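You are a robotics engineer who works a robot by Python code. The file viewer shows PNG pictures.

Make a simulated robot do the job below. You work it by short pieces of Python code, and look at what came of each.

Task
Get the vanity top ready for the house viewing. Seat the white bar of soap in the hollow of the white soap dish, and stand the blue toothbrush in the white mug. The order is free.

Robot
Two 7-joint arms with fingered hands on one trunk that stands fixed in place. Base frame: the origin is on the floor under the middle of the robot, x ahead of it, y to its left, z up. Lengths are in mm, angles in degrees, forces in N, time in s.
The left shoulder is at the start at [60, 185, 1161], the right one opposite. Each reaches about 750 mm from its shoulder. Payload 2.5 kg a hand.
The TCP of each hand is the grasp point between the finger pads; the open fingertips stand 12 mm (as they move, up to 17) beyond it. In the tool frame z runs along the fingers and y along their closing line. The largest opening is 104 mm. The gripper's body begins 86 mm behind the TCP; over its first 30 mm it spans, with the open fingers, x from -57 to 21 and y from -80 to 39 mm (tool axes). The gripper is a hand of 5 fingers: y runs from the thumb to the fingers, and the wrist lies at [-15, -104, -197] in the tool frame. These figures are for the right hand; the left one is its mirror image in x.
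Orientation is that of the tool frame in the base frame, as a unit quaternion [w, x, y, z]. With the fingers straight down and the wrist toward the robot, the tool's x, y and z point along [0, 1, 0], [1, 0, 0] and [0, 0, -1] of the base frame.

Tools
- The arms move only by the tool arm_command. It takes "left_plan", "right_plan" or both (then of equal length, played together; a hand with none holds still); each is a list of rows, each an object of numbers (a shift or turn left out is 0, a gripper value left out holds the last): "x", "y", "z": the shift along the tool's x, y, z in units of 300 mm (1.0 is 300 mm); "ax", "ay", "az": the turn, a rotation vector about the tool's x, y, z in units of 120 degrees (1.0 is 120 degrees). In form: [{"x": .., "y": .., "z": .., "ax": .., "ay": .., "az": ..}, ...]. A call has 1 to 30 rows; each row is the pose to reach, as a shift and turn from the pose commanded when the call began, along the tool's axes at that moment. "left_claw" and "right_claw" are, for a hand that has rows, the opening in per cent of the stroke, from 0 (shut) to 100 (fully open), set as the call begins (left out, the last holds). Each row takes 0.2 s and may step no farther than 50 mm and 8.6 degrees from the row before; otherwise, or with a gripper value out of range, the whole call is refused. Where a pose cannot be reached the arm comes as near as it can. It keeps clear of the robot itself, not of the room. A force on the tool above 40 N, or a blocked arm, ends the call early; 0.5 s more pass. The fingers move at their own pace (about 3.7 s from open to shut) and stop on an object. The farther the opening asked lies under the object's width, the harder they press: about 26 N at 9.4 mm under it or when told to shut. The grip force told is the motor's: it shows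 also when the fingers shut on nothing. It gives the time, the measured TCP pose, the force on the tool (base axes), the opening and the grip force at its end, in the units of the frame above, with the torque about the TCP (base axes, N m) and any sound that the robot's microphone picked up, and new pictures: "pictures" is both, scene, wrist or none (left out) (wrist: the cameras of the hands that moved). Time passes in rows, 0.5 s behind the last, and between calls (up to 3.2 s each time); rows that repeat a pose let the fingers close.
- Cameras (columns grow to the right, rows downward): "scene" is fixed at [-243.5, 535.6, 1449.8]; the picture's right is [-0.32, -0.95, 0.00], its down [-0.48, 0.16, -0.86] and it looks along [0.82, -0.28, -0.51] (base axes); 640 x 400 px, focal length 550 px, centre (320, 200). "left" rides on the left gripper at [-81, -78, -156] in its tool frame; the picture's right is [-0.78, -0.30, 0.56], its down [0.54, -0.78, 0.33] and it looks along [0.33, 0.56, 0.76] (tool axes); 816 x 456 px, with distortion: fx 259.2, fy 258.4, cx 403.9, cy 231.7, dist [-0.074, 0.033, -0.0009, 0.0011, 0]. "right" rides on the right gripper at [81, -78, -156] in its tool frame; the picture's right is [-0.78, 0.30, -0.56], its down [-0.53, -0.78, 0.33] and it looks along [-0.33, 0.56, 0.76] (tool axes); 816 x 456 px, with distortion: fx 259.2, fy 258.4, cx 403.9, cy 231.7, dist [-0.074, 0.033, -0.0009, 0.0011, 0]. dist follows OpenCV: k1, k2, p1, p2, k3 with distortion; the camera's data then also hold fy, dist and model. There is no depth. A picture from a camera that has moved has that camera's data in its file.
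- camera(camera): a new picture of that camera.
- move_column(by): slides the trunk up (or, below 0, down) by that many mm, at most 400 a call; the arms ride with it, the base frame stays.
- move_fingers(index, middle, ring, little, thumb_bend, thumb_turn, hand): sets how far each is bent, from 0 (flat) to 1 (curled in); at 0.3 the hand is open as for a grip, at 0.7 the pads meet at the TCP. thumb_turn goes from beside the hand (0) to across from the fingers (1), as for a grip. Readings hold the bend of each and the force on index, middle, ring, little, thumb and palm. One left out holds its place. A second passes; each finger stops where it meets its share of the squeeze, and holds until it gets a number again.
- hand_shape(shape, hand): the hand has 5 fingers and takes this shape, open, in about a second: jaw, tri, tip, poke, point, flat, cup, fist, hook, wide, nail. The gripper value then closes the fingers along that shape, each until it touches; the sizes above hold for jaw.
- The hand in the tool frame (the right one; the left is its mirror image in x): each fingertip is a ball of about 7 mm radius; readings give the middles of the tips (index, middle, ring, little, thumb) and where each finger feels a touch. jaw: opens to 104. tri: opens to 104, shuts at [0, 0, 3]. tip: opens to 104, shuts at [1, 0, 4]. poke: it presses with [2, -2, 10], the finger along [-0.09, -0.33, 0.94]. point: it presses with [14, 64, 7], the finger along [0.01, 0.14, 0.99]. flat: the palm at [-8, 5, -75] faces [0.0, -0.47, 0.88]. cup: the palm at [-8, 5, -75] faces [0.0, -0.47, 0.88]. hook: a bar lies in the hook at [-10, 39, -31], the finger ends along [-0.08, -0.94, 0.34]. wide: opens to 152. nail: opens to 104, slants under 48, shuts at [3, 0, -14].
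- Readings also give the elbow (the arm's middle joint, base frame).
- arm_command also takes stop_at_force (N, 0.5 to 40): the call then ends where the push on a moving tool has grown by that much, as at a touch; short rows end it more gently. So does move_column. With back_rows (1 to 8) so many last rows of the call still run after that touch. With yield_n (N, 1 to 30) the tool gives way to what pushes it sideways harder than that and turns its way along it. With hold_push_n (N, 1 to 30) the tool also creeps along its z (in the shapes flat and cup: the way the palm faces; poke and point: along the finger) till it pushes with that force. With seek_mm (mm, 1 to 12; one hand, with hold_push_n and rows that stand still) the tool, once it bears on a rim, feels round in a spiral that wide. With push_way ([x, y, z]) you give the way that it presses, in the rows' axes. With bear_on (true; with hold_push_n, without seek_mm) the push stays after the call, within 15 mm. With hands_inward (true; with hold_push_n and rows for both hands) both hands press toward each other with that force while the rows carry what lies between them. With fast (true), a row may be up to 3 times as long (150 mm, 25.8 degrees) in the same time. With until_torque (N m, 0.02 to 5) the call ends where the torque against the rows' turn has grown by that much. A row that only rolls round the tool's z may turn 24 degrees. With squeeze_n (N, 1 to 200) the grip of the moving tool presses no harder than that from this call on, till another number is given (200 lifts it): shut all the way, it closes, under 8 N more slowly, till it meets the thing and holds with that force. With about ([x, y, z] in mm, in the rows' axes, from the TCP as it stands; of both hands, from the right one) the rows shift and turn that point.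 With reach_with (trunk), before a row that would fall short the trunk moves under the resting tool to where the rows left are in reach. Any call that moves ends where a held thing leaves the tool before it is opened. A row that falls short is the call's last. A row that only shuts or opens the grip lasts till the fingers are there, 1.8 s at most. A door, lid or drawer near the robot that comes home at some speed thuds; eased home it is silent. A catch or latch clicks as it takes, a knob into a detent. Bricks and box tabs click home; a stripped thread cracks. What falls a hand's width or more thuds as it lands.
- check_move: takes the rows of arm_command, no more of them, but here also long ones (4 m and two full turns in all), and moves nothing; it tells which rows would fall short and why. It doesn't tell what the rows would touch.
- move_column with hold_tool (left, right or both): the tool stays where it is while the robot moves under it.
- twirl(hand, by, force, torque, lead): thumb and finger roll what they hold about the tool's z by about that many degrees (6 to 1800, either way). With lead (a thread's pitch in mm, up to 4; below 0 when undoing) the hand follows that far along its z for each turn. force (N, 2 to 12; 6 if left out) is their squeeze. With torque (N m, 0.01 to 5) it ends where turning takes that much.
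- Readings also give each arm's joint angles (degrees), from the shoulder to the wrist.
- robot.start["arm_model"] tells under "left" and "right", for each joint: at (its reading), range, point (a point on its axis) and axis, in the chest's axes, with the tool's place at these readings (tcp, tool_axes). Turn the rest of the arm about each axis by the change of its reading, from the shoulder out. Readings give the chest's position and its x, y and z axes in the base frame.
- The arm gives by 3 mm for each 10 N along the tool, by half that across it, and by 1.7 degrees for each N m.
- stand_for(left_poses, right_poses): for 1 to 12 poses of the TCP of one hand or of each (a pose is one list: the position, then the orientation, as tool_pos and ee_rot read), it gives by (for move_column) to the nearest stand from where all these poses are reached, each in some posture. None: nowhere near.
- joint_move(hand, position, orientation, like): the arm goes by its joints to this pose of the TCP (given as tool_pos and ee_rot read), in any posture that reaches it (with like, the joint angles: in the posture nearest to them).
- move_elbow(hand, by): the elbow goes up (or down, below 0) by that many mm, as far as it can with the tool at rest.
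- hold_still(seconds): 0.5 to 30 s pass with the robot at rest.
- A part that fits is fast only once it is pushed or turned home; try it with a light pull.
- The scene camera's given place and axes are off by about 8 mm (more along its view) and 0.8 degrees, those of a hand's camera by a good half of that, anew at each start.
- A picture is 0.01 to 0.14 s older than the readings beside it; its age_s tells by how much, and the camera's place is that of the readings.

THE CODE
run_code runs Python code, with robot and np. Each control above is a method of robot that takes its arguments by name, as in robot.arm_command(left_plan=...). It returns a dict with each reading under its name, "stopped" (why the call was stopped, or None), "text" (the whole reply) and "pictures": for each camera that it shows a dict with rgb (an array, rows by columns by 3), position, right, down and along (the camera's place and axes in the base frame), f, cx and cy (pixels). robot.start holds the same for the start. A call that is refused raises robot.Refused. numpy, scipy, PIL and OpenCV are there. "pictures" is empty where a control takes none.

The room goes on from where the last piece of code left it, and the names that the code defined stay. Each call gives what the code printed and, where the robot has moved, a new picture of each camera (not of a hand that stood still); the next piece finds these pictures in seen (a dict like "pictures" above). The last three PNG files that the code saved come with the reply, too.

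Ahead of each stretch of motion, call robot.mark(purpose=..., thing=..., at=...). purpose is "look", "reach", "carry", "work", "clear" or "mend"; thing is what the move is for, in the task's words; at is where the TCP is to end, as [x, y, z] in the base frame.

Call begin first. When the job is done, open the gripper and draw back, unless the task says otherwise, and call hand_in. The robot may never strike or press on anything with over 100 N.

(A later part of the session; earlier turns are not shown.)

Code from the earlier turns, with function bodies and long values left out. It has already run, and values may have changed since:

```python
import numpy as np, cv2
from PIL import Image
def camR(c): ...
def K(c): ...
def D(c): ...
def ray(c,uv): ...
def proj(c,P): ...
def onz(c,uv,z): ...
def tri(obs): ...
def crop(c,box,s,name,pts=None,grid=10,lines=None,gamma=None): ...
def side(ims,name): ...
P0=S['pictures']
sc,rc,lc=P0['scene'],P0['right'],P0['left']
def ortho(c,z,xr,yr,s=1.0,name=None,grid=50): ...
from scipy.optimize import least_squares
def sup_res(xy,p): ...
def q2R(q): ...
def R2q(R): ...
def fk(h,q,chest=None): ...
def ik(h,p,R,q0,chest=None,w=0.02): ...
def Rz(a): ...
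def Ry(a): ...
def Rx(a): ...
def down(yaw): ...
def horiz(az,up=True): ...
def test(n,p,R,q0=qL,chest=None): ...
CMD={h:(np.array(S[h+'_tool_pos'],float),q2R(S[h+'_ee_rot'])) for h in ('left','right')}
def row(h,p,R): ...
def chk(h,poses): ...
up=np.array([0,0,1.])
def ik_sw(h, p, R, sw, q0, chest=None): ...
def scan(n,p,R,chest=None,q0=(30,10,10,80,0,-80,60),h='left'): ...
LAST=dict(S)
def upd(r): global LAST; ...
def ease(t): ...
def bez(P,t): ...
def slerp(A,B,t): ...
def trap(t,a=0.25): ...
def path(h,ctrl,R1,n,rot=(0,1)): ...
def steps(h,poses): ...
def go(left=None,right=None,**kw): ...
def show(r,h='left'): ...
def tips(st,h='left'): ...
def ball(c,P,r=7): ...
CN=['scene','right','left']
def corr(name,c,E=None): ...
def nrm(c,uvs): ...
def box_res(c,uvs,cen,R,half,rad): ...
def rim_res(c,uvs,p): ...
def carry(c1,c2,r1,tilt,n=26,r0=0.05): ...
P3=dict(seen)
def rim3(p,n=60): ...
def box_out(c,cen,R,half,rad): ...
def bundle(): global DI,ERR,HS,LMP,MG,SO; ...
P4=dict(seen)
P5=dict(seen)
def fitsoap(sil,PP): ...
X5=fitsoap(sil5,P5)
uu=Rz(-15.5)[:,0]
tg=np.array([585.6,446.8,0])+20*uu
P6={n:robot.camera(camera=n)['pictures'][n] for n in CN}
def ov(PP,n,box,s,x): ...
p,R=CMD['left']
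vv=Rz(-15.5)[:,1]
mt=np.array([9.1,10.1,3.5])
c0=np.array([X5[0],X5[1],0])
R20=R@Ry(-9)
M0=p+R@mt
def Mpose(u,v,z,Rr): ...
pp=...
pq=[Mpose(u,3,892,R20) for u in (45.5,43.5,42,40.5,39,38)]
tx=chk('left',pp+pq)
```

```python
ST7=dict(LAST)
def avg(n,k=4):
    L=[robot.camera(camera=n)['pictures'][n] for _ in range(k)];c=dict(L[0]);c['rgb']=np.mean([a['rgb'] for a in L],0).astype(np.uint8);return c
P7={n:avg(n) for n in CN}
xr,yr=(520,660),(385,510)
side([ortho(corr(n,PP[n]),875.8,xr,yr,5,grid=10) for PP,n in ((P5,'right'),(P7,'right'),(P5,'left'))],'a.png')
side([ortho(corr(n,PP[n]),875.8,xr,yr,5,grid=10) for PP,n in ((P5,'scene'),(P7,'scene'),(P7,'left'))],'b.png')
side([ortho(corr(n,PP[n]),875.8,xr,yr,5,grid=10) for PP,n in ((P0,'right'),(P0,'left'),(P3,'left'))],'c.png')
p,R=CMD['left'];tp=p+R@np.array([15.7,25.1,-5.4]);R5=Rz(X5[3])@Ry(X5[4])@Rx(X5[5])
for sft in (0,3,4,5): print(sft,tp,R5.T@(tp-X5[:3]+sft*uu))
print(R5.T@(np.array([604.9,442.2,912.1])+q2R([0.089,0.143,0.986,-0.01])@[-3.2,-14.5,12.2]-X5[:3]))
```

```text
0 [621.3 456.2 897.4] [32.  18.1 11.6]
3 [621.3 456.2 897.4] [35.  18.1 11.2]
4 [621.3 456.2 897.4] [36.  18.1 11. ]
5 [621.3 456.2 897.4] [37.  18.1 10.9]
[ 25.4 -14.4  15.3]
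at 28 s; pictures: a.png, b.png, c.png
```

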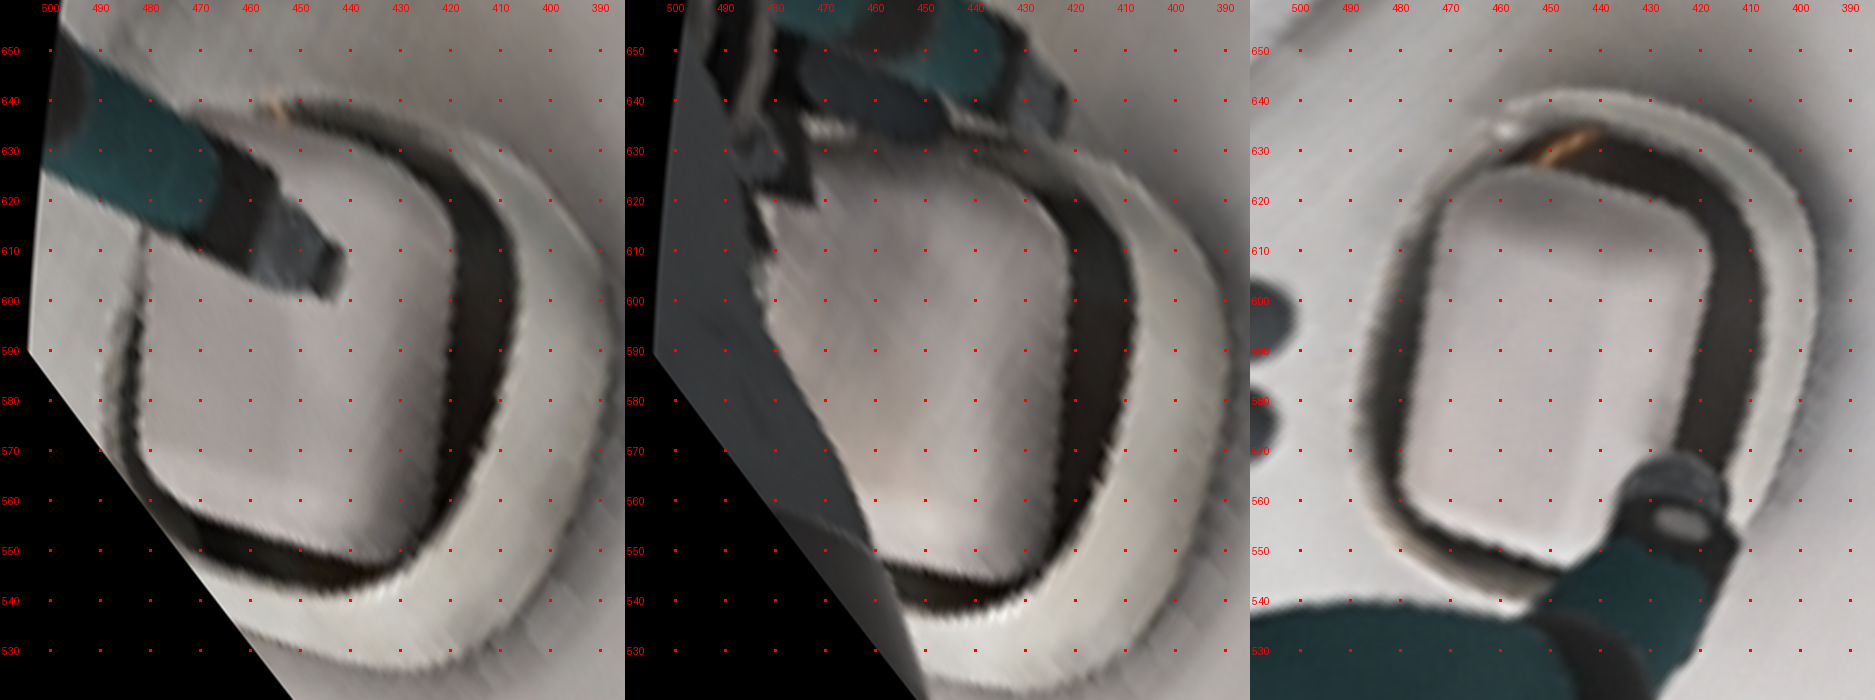

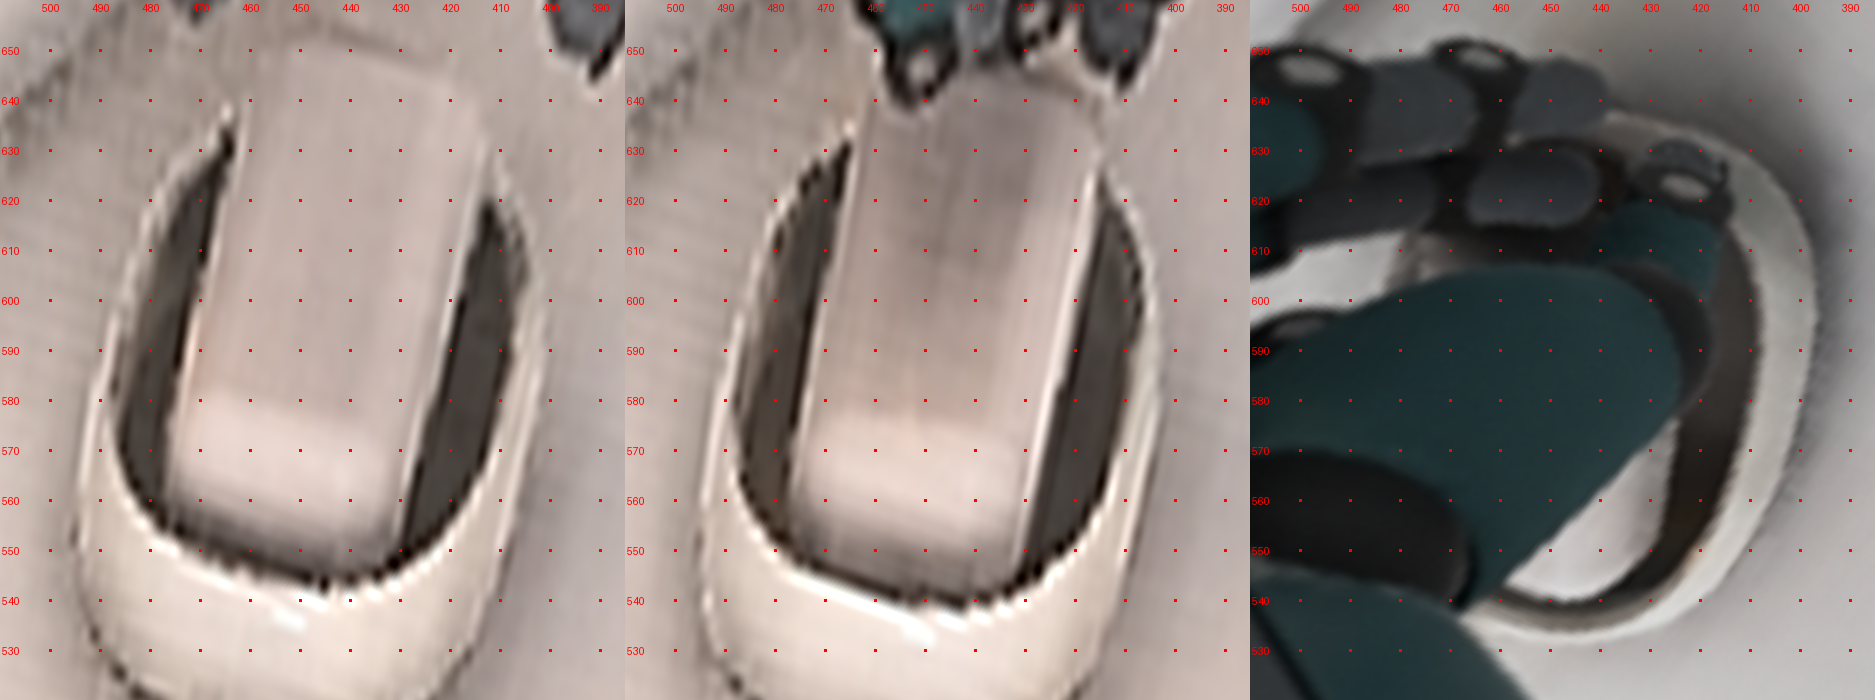

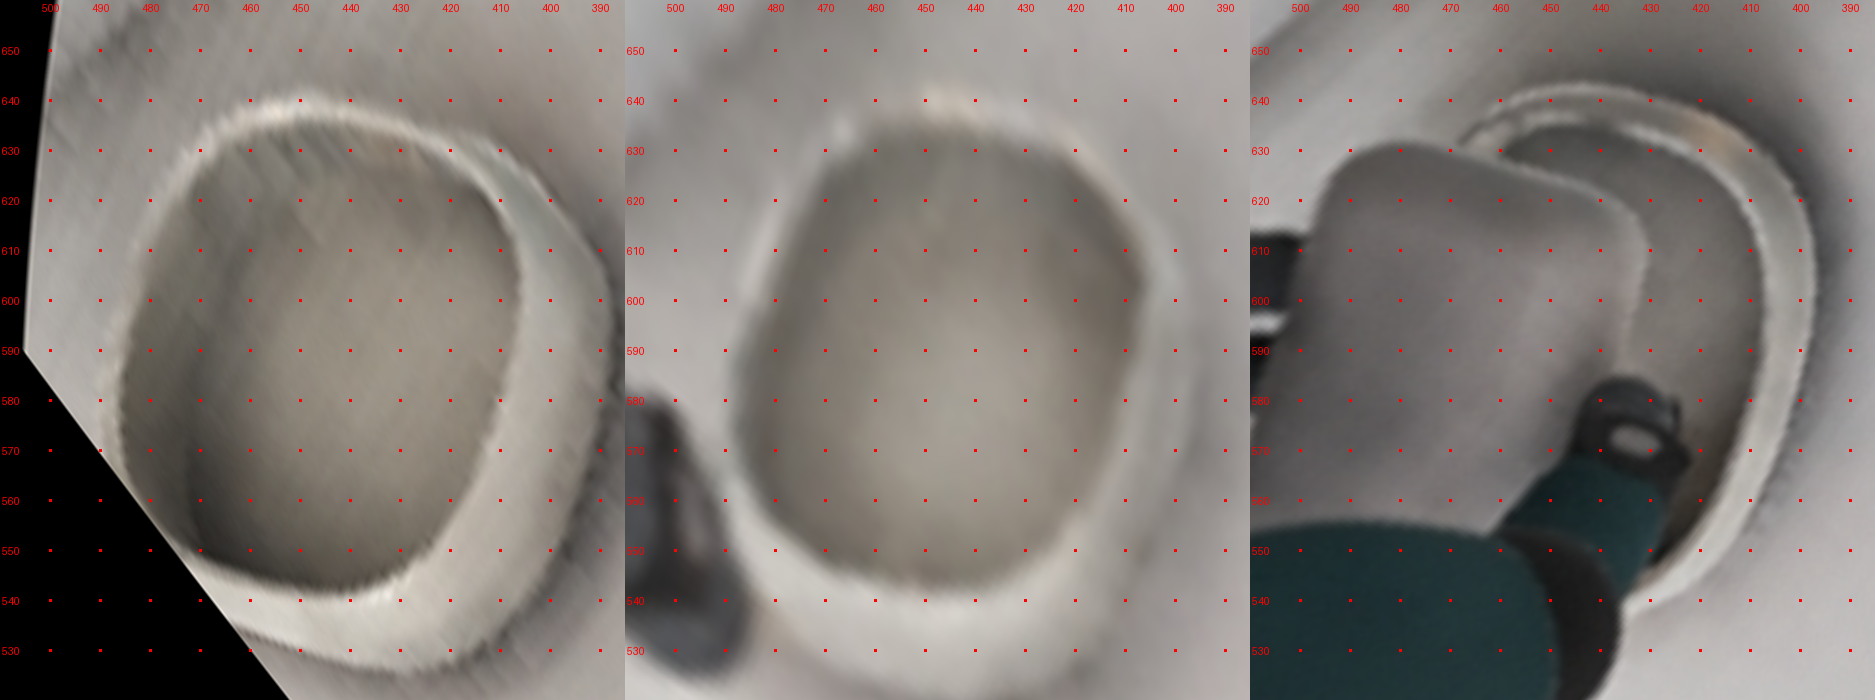

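```python
p,R=CMD['left'];c1=np.array([583.7,447.9,0]);uu=Rz(-14)[:,0];vv=Rz(-14)[:,1]
Rn=down(76)@Ry(-19)
def Tp(u,v,z,Rr=None): return (c1+u*uu+v*vv+z*up,Rn if Rr is None else Rr)
print((p-c1)@uu,(p-c1)@vv,p[2])
pp=[Tp(52,-8,903,R),Tp(48,-7,912,slerp(R,Rn,.3)),Tp(38,-5,918,slerp(R,Rn,.6)),Tp(27,-3,920),Tp(17,-1,919),Tp(10,0,916),Tp(7,1,912),Tp(6,1,906),Tp(6,1,899),Tp(6,2,893)]
pq=[Tp(6,v,892.5) for v in (4,6,7,8,9,10,11)]
tx=chk('left',pp+pq);print(tx)
if tx.startswith('every'):
    robot.mark(purpose='work',thing='white bar of soap',at=pq[-1][0].tolist())
    r=go(left=pp+pq,left_claw=54,stop_at_force=4)
    P8={n:avg(n,2) for n in CN}
    side([ortho(corr(n,PP[n]),875.8,xr,yr,5,grid=10) for PP,n in ((P7,'right'),(P8,'right'),(P8,'left'))],'a.png')
    side([ortho(corr(n,PP[n]),875.8,xr,yr,5,grid=10) for PP,n in ((P7,'scene'),(P8,'scene'))],'b.png')
```

```text
50.05395794206705 -8.544664670645759 897.3
every row is in reach
left fingertips at the last pose, as now bent (base frame): [[603.0, 464.0, 893.0], [587.0, 470.0, 887.0], [549.0, 460.0, 937.0], [537.0, 463.0, 940.0], [590.0, 446.0, 891.0]]
stopped None t 33.0
left_tool_pos: [590.6, 458.0, 893.4]
left_ee_rot: [0.166, 0.121, 0.978, -0.021]
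left_force: [-0.1, -0.7, 0.6]
left_moment: [-0.02, -0.01, -0.01]
left_finger_gap: 55.8
left_finger_force: 0.1
left_shape: tri
left_bend: [0.49, 0.48, 0.95, 0.96, 0.5, 0.99]
left_finger forces: [0.0, 0.0, 0.0, 0.0, 0.9, 0.0]
left_fingertips: [[-9.5, 35.0, 3.9], [8.8, 34.7, 3.7], [25.6, -8.0, -55.0], [35.5, -7.9, -62.1], [-0.1, -36.4, 3.5]]
left_touch: [-, -, -, -, [-0.2, -30.0, 4.6]]
left_joint angles: [46.1, 30.3, -5.2, 61.5, -1.0, -76.7, 70.7]
left_elbow: [241.3, 320.9, 1014.3]
left joints allow a turn about the tool's z of: [90.0, -30.0]
trunk travel left (down, up): [-717.0, 133.0]
chest position: [5.1, 1.9, 1161.4]
at 33 s; pictures: scene, left, a.png, b.png
```

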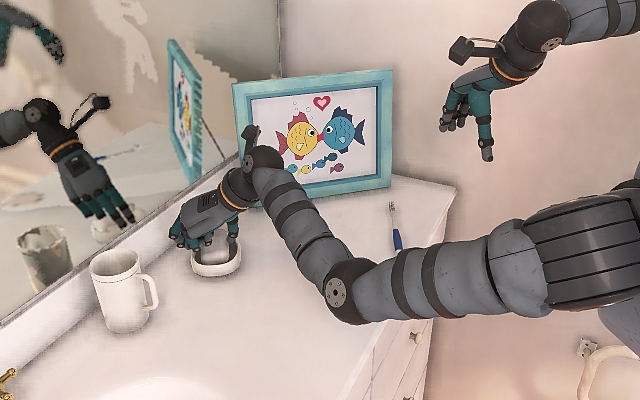

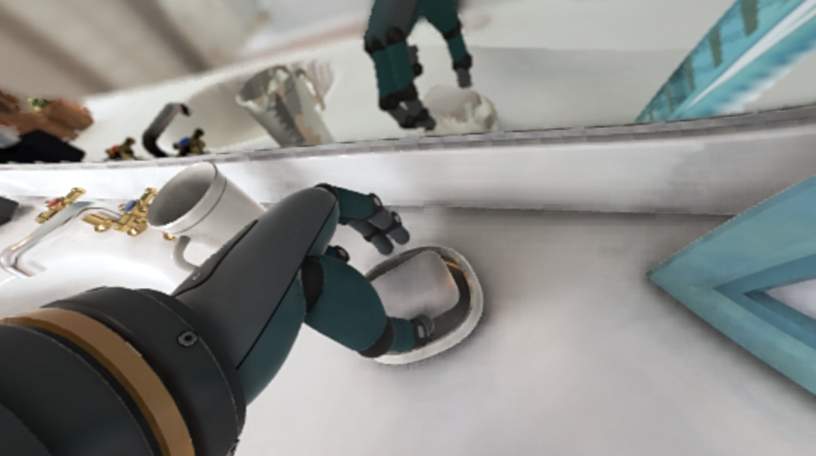

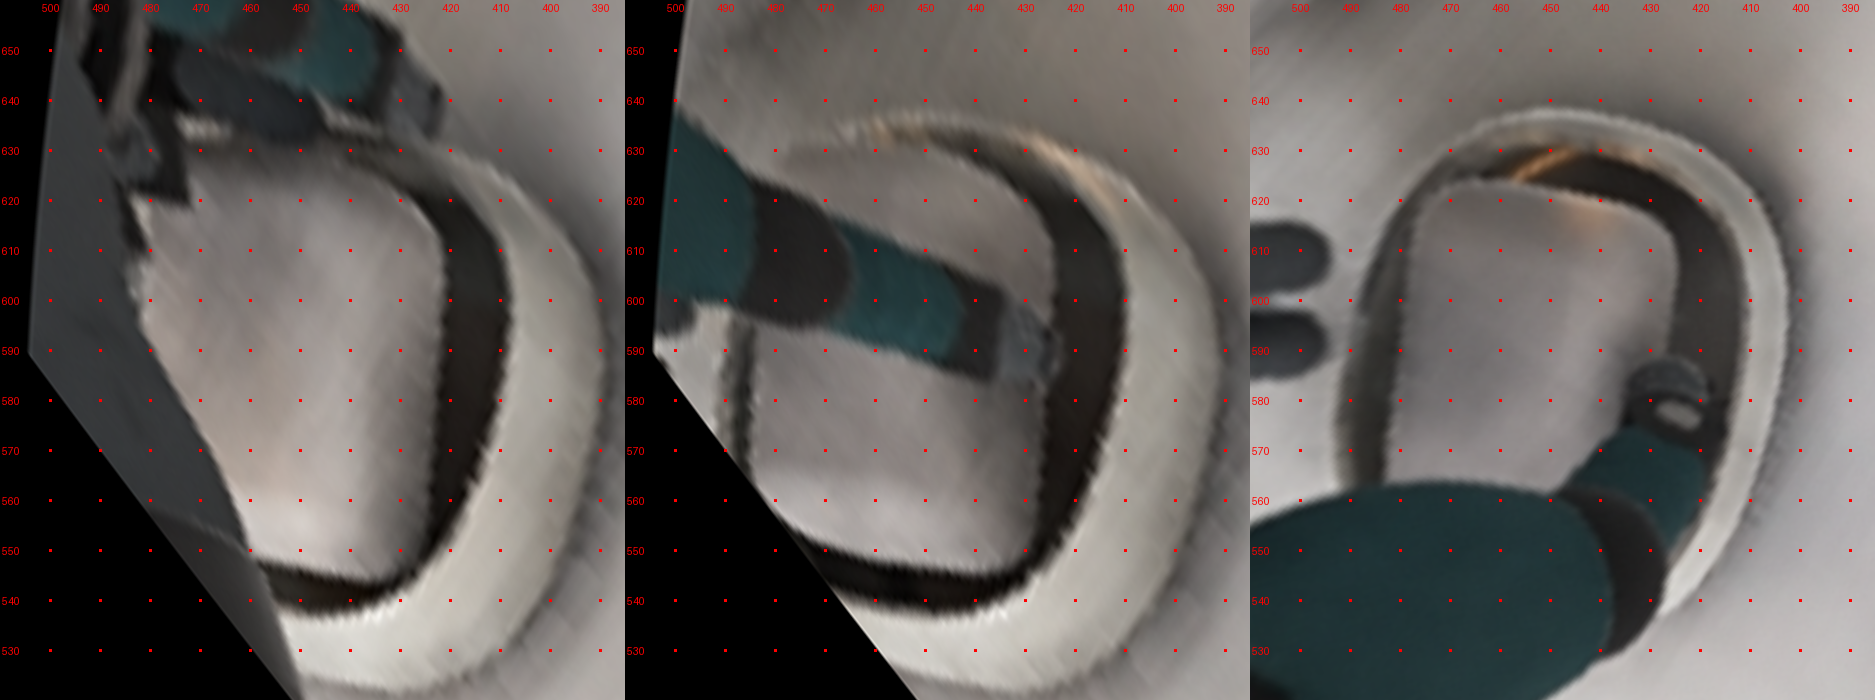

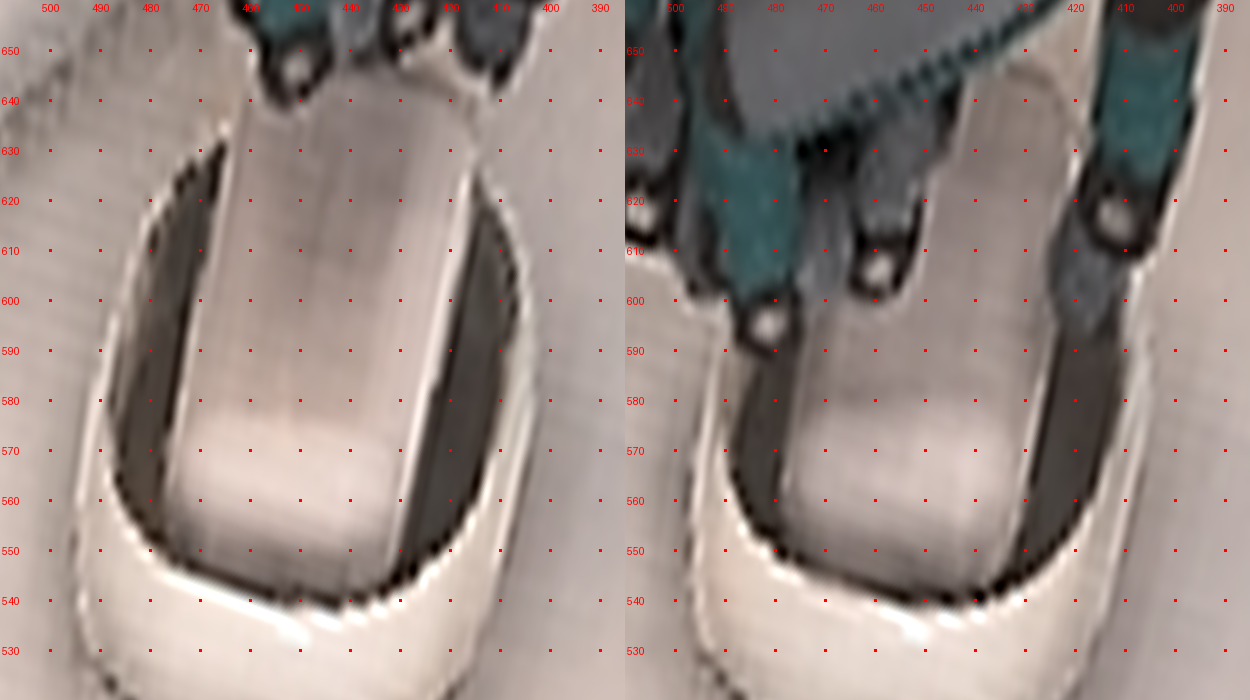

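```python
from scipy.ndimage import map_coordinates, gaussian_filter1d
ST8=dict(LAST)
def resamp(L,n):
    s=np.r_[0,np.cumsum(np.linalg.norm(np.diff(L,axis=0),axis=1))];t=np.linspace(0,s[-1],n,endpoint=False)
    return np.c_[np.interp(t,s,L[:,0]),np.interp(t,s,L[:,1])]
def edges(c,L,w,sign,n=70,thr=45):
    g=(c['rgb'].astype(float)).mean(2);P=resamp(L,n);T=np.roll(P,-1,0)-np.roll(P,1,0);N=np.c_[T[:,1],-T[:,0]];N/=np.linalg.norm(N,axis=1)[:,None]
    N*=np.sign(((P-P.mean(0))*N).sum(1))[:,None];s=np.arange(-w-2,w+2.01,.25);out=[]
    for p,nn in zip(P,N):
        Q=p+s[:,None]*nn
        if Q.min()<0: continue
        v=map_coordinates(g,[Q[:,1],Q[:,0]],order=1);d=sign*np.gradient(gaussian_filter1d(v,2));i=8+np.argmax(d[8:-8])
        if i in (8,len(s)-9): continue
        if sign*(v[i+8]-v[i-8])>thr: out.append(Q[i])
    return np.array(out).reshape(-1,2)
def Rs_(x): return Rz(x[3])@Ry(x[4])@Rx(x[5])
def autofit(PP,x0,d0,name=None,soap=True):
    C={n:corr(n,PP[n]) for n in PP};x=np.array(x0,float);d=np.array(d0,float)
    for w in (4,2.5,1.5):
        Ed={n:edges(c,proj(c,rim3(d)),w,1) for n,c in C.items()}
        r2=least_squares(lambda y:np.concatenate([rim_res(C[n],u,np.r_[y,d[3:]]) for n,u in Ed.items() if len(u)]),d[:3],loss='cauchy',f_scale=.7);d[:3]=r2.x
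        Es={n:edges(c,box_out(c,x[:3],Rs_(x),SO[4:7],SO[7]),w,-1) for n,c in C.items()}
        r1=least_squares(lambda x:np.concatenate([box_res(C[n],u,x[:3],Rs_(x),SO[4:7],SO[7]) for n,u in Es.items() if len(u)]),x,loss='cauchy',f_scale=.7);x=r1.x
    print('soap',x,'dish',d[:3],'rel',Rz(d[2]).T@(x[:3]-[d[0],d[1],d[6]]))
    if name:
        ims=[]
        for n,c in C.items():
            L=proj(c,rim3(d));lo=(L.min(0)-12).astype(int);hi=(L.max(0)+12).astype(int)
            ims.append(crop(c,(*lo,*hi),int(620/(hi[0]-lo[0])),None,pts=np.r_[Es[n],Ed[n]],lines=[L,box_out(c,x[:3],Rs_(x),SO[4:7],SO[7])],grid=0,gamma=1))
        side(ims,name)
    return x,d
a4=autofit(P4,[588.7,446.3,884,-17,.1,.1],DI,'a.png')
a5=autofit(P5,X5,DI,'b.png')
d8=DI.copy();d8[:3]=[585.3,450.3,-12.5]
a8=autofit(P8,[584.5,450.8,881,-11.5,-9,-1],d8,'c.png')
```

```text
soap [588.2 446.8 883.6 -16.4  -9.    5.1] dish [588.3 446.4 -17.4] rel [-0.2  0.4  7.8]
soap [587.9 446.1 881.3 -16.2 -12.7  -0. ] dish [588.3 446.8 -15.6] rel [-0.2 -0.9  5.5]
soap [584.4 450.5 881.9  -9.7 -10.9  -9.3] dish [584.1 449.7 -13.6] rel [0.1 0.9 6.1]
at 33 s; pictures: a.png, b.png, c.png
```

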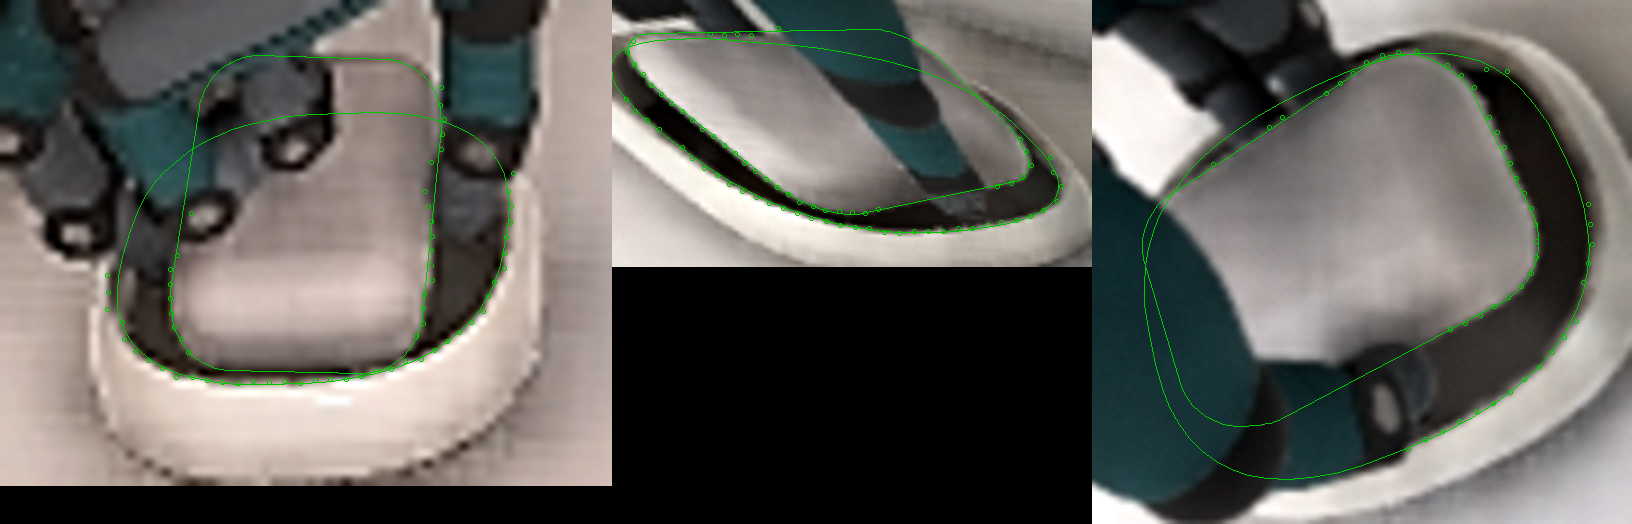

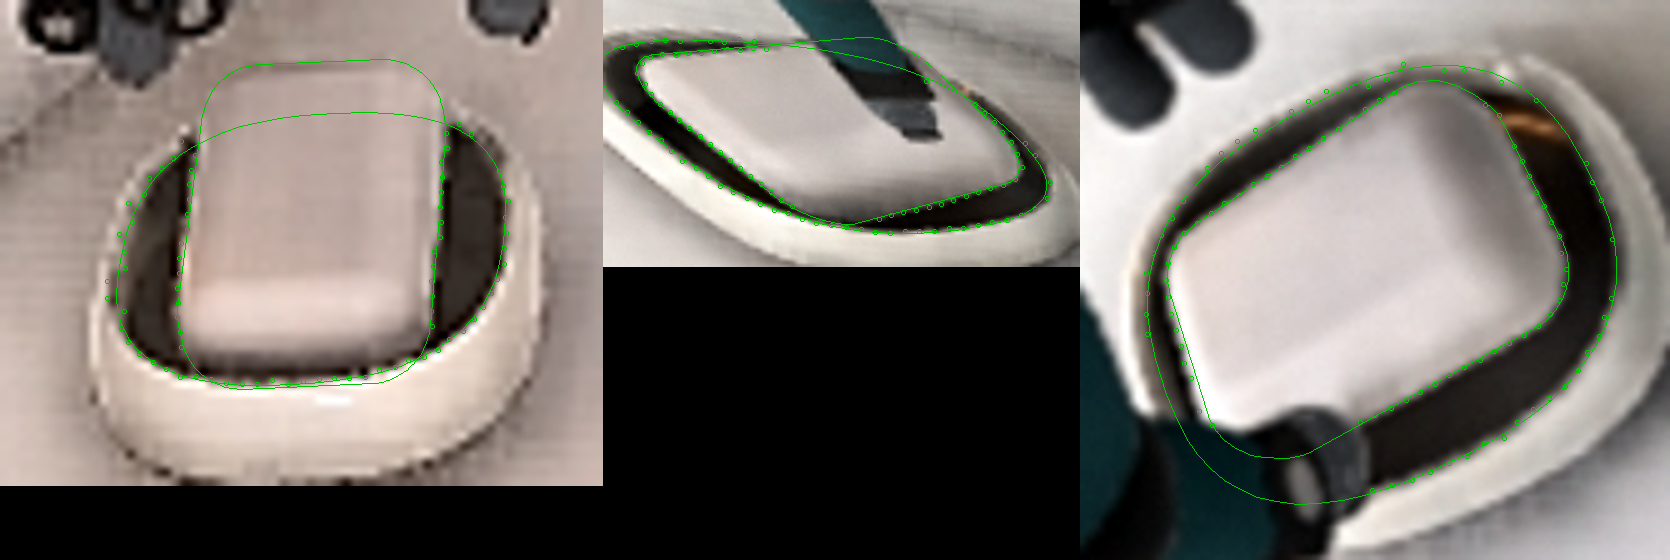

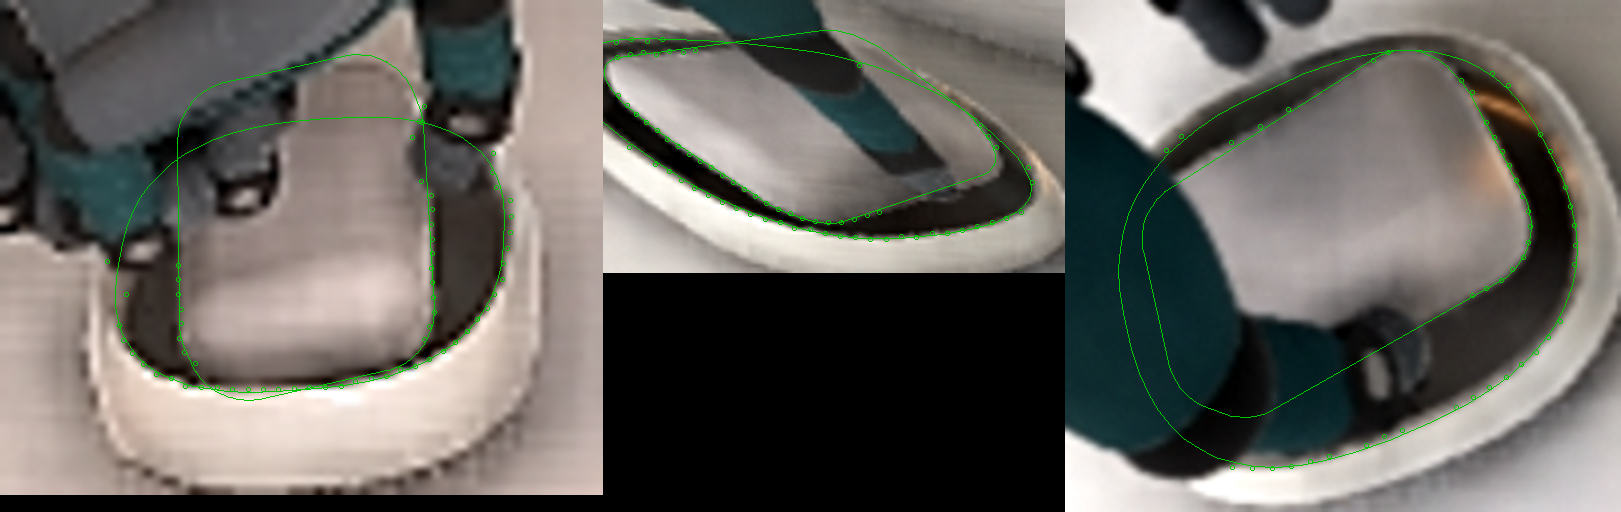

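```python
ims=[crop(PP['scene'],(195,220,240,268),12,None,gamma=2.0,grid=5) for PP in (P4,P5,P8)];side(ims,'a.png')
ims=[crop(PP['right'],(0,10,80,45),12,None,gamma=1.5,grid=5) for PP in (P4,P5,P8)]
o=Image.new('RGB',(ims[0].width,ims[0].height*3))
for i,m in enumerate(ims): o.paste(m,(0,i*m.height))
o.save('b.png')
for x in ([588.6,446.4,884,-17,0,0],[587.9,446.3,881,-16.5,0,0],[587.9,446.3,881,-16.5,-4,0],[587.9,446.3,881,-16.5,-9,0]):
    x=np.array(x);c=corr('right',P5['right']);L=resamp(box_out(c,x[:3],Rs_(x),SO[4:7],SO[7]),600);L=L[L[:,1]<30]
    c2=corr('scene',sc);L2=resamp(box_out(c2,x[:3],Rs_(x),SO[4:7],SO[7]),600);L2=L2[L2[:,1]<240]
    print(x,[round(L[np.argmin(abs(L[:,0]-u)),1],1) for u in (20,50)],'scene far',round(L2[np.argmin(abs(L2[:,0]-221)),1],1),'near',proj(c2,x[:3]+Rs_(x)@[-26,0,14.4])[0])
```

```text
[588.6 446.4 884.  -17.    0.    0. ] [np.float64(16.1), np.float64(18.7)] scene far 228.0 near [213.3 245.6]
[587.9 446.3 881.  -16.5   0.    0. ] [np.float64(19.8), np.float64(22.0)] scene far 229.5 near [213.8 247.3]
[587.9 446.3 881.  -16.5  -4.    0. ] [np.float64(21.4), np.float64(22.3)] scene far 228.8 near [213.8 248.5]
[587.9 446.3 881.  -16.5  -9.    0. ] [np.float64(23.6), np.float64(22.7)] scene far 228.0 near [213.9 249.9]
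at 33 s; pictures: a.png, b.png
```

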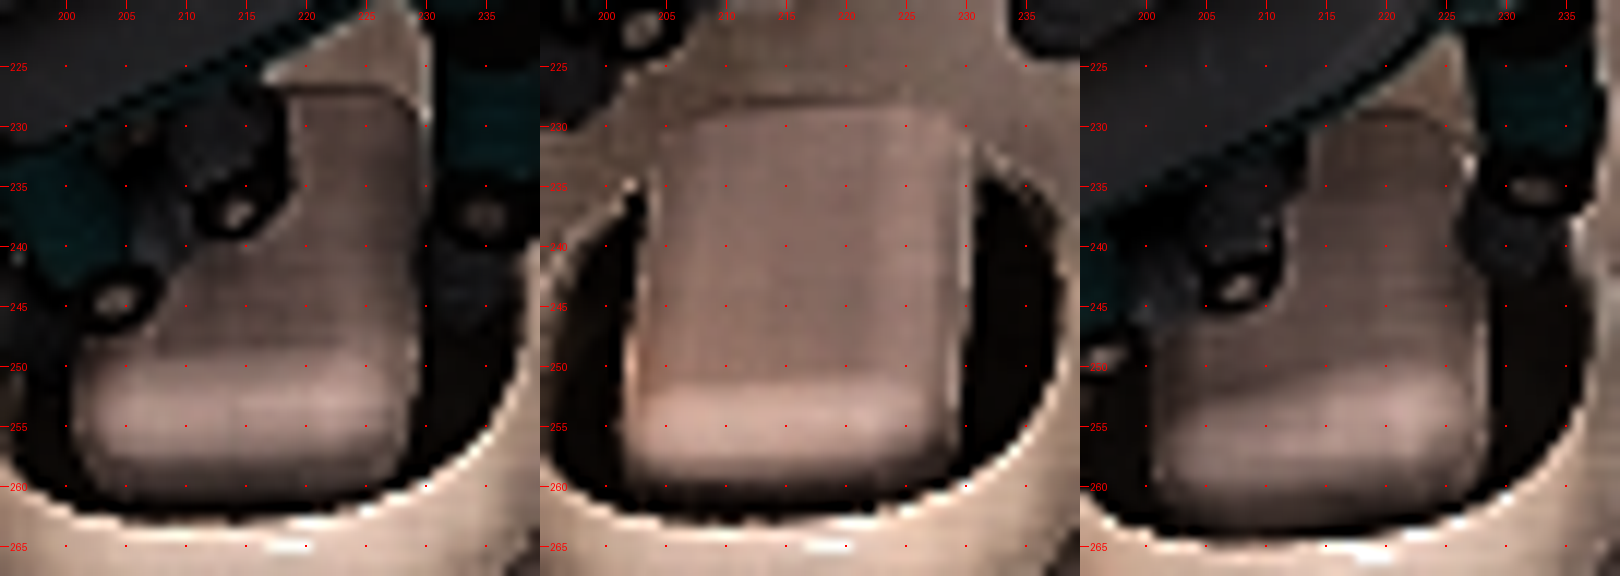

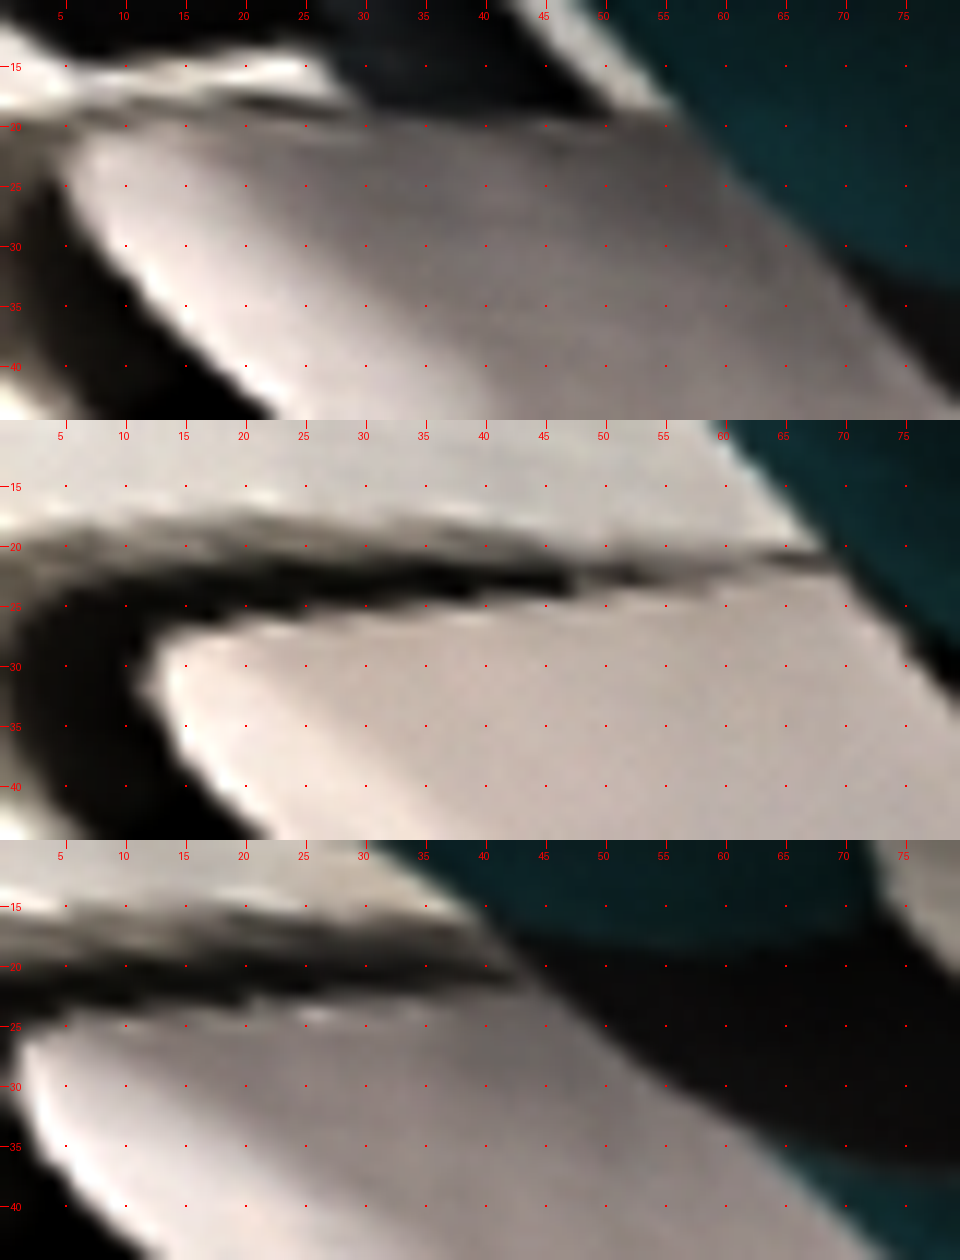

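```python
bt,bh=LMP['bt'],LMP['bh'];bu=(bh-bt)*[1,1,0];bu/=np.linalg.norm(bu);byaw=np.degrees(np.arctan2(bu[1],bu[0]));print(byaw)
Rb=down(byaw+90);gb=np.array([bh[0],bh[1],0])+2*bu
p,R=CMD['left'];pr,Rr=CMD['right']
pre=gb+905*up
n=16
lp=path('left',[p-5*vv+75*up,p+[-30,-60,90],pre+[-25,30,70],pre],Rb,n,rot=(0.2,1))
rp=path('right',[np.array([330,-125,1100.])],Rr,11);rp+=[rp[-1]]*(n-11)
print(steps('left',lp),steps('right',rp));print(np.array([a for a,_ in lp]))
def chk2(lp,rp):
    rp=rp+[rp[-1]]*(len(lp)-len(rp))
    return robot.check_move(left_plan=[row('left',*a) for a in lp],right_plan=[row('right',*a) for a in rp])['text']
print(chk2(lp+[(gb+862*up,Rb),(gb+25*bu+862*up,Rb)],rp))
for az in (0,15,30): print(az,chk2(lp+[(gb+862*up,Rb),(gb+[-20,20,950],Rb),(np.array([500,350,1050.]),slerp(Rb,horiz(az),.5)),(np.array([475,607,1100.]),horiz(az)),(np.array([475,607,985.]),horiz(az))],rp).split('\n')[0])
```

```text
-20.97556676708479
(np.float64(45.948857229386775), np.float64(1.8795786150337228)) (np.float64(26.30340454977439), np.float64(0.0))
[[590.5 457.8 896.5]
 [590.1 456.6 905.3]
 [588.8 453.1 918.5]
 [585.8 444.  934. ]
 [581.  426.9 947.9]
 [575.2 402.2 957.9]
 [569.  370.3 964.2]
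 [562.8 332.  967. ]
 [557.1 288.9 966.3]
 [552.7 243.4 962. ]
 [549.9 198.4 954. ]
 [549.6 157.6 942. ]
 [551.7 128.7 928.1]
 [554.8 114.  916. ]
 [557.5 108.1 907.9]
 [558.5 106.7 905. ]]
every row is in reach
left fingertips at the last pose, as now bent (base frame): [[604.0, 126.0, 858.0], [587.0, 133.0, 858.0], [557.0, 98.0, 917.0], [547.0, 102.0, 924.0], [571.0, 62.0, 859.0]]
right fingertips at the last pose, as now bent (base frame): [[385.0, -120.0, 1096.0], [386.0, -137.0, 1095.0], [386.0, -154.0, 1099.0], [384.0, -169.0, 1118.0], [268.0, -127.0, 1097.0]]
0 every row is in reach
15 every row is in reach
30 every row is in reach
at 33 s; pictures: scene
```

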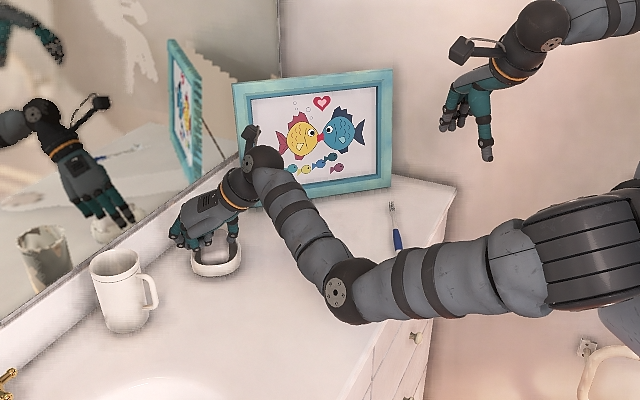

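```python
p,R=CMD['left'];e=p-14*vv+42*up
robot.mark(purpose='clear',thing='white bar of soap',at=e.tolist())
r=go(left=[(p-3.5*vv+0.5*up,R),(p-5.5*vv+8*up,R),(p-7*vv+24*up,R),(e,R)],pictures='both')
P9=dict(r['pictures']);P9['right']=robot.camera(camera='right')['pictures']['right']
p,R=CMD['left'];n=14
lp=path('left',[p+[-15,-70,25],pre+[-15,60,55],pre],Rb,n)
rp=path('right',[np.array([330,-125,1100.])],CMD['right'][1],9);rp+=[rp[-1]]*(n-9)
tx=chk2(lp+[(gb+862*up,Rb)],rp);print(steps('left',lp),tx[:100])
if tx.startswith('every'):
    robot.mark(purpose='reach',thing='blue toothbrush',at=pre.tolist())
    r=go(left=lp,right=rp,left_claw=32);print(r['right_tool_pos'],r['right_elbow'])
```

```text
stopped None t 34.3
left_tool_pos: [586.7, 444.2, 933.7]
left_ee_rot: [0.166, 0.122, 0.978, -0.021]
left_force: [-0.6, 1.2, 0.5]
left_moment: [0.02, 0.0, 0.03]
left_finger_gap: 55.3
left_finger_force: 0.0
left_shape: tri
left_bend: [0.49, 0.48, 0.95, 0.96, 0.5, 1.0]
left_finger forces: [0.1, 0.0, 0.0, 0.0, 0.0, 0.1]
left_fingertips: [[-9.5, 35.0, 3.9], [8.8, 34.7, 3.7], [25.6, -8.0, -55.0], [35.5, -7.9, -62.1], [0.0, -36.0, 2.5]]
left_joint angles: [48.0, 30.3, -5.1, 68.3, -1.1, -85.1, 69.5]
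left_elbow: [244.6, 317.6, 1019.8]
left joints allow a turn about the tool's z of: [110.0, -40.0]
trunk travel left (down, up): [-717.0, 133.0]
chest position: [5.2, 2.1, 1161.4]
(np.float64(39.07959981047896), np.float64(1.7150819196544254)) every row is in reach
left fingertips at the last pose, as now bent (base frame): [[582.0, 136.0, 86
stopped None t 38.2
left_tool_pos: [559.5, 105.6, 906.5]
left_ee_rot: [-0.001, 0.182, 0.983, 0.0]
left_force: [0.7, 0.0, 0.2]
left_moment: [0.0, 0.0, -0.01]
left_finger_gap: 34.6
left_finger_force: 0.1
left_shape: tri
left_bend: [0.57, 0.57, 0.95, 0.96, 0.56, 1.0]
left_finger forces: [0.1, 0.0, 0.0, 0.1, 0.0, 0.1]
left_fingertips: [[-9.5, 24.3, 4.8], [8.7, 24.0, 4.2], [25.6, -8.0, -55.0], [35.5, -7.9, -62.1], [0.5, -23.9, 2.5]]
left_joint angles: [57.9, -7.1, -32.4, 57.1, -14.8, -113.2, 87.1]
left_elbow: [294.9, 138.1, 1031.5]
left joints allow a turn about the tool's z of: [160.0, -20.0]
trunk travel left (down, up): [-717.0, 133.0]
chest position: [4.4, -1.2, 1161.7]
[328.2, -126.4, 1098.7] [183.2, -393.4, 1282.3]
at 38 s; pictures: scene, right, left
```

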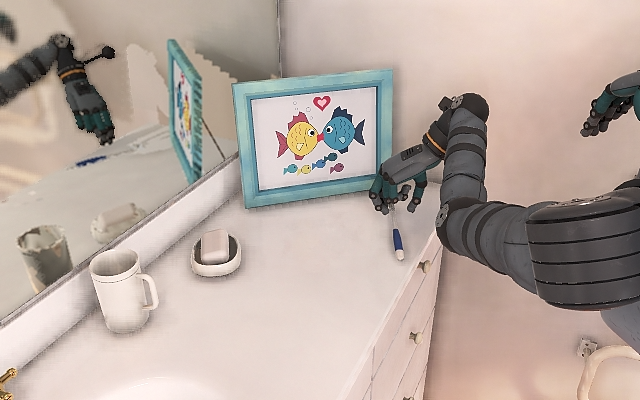

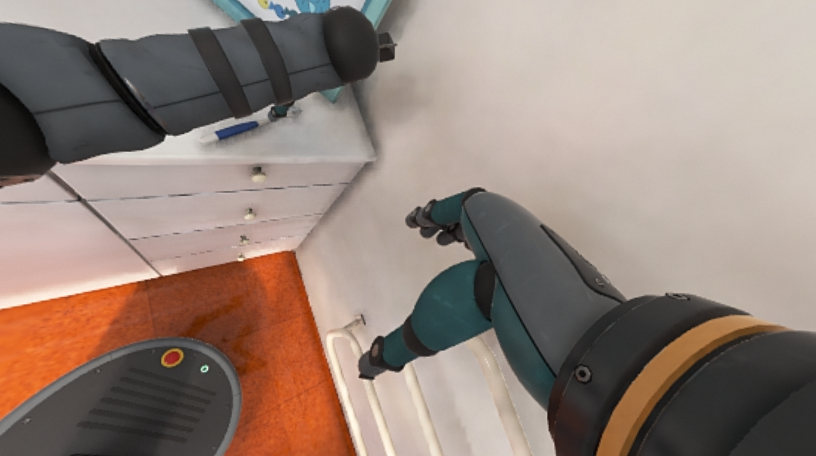

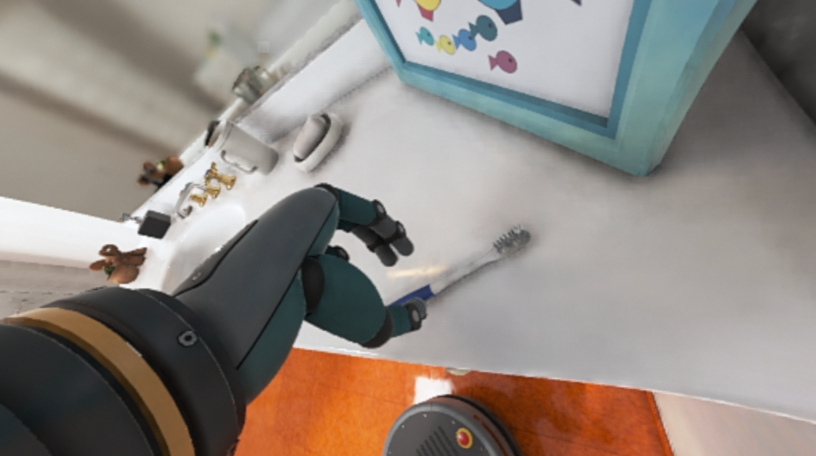

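```python
P10={n:avg(n,3) for n in CN};ST10=dict(LAST)
crop(P10['left'],(375,210,545,335),9,'a.png',gamma=1.3)
side([crop(P10['right'],(190,95,310,155),9,None,gamma=1.3),crop(P10['left'],(280,100,355,180),10,None,gamma=1)],'b.png')
side([crop(P10['left'],(405,5,535,85),7,None),crop(P10['left'],(450,425,480,452),8,None),crop(P10['right'],(155,340,215,380),8,None)],'c.png')
```

```text
at 38 s; pictures: a.png, b.png, c.png
```

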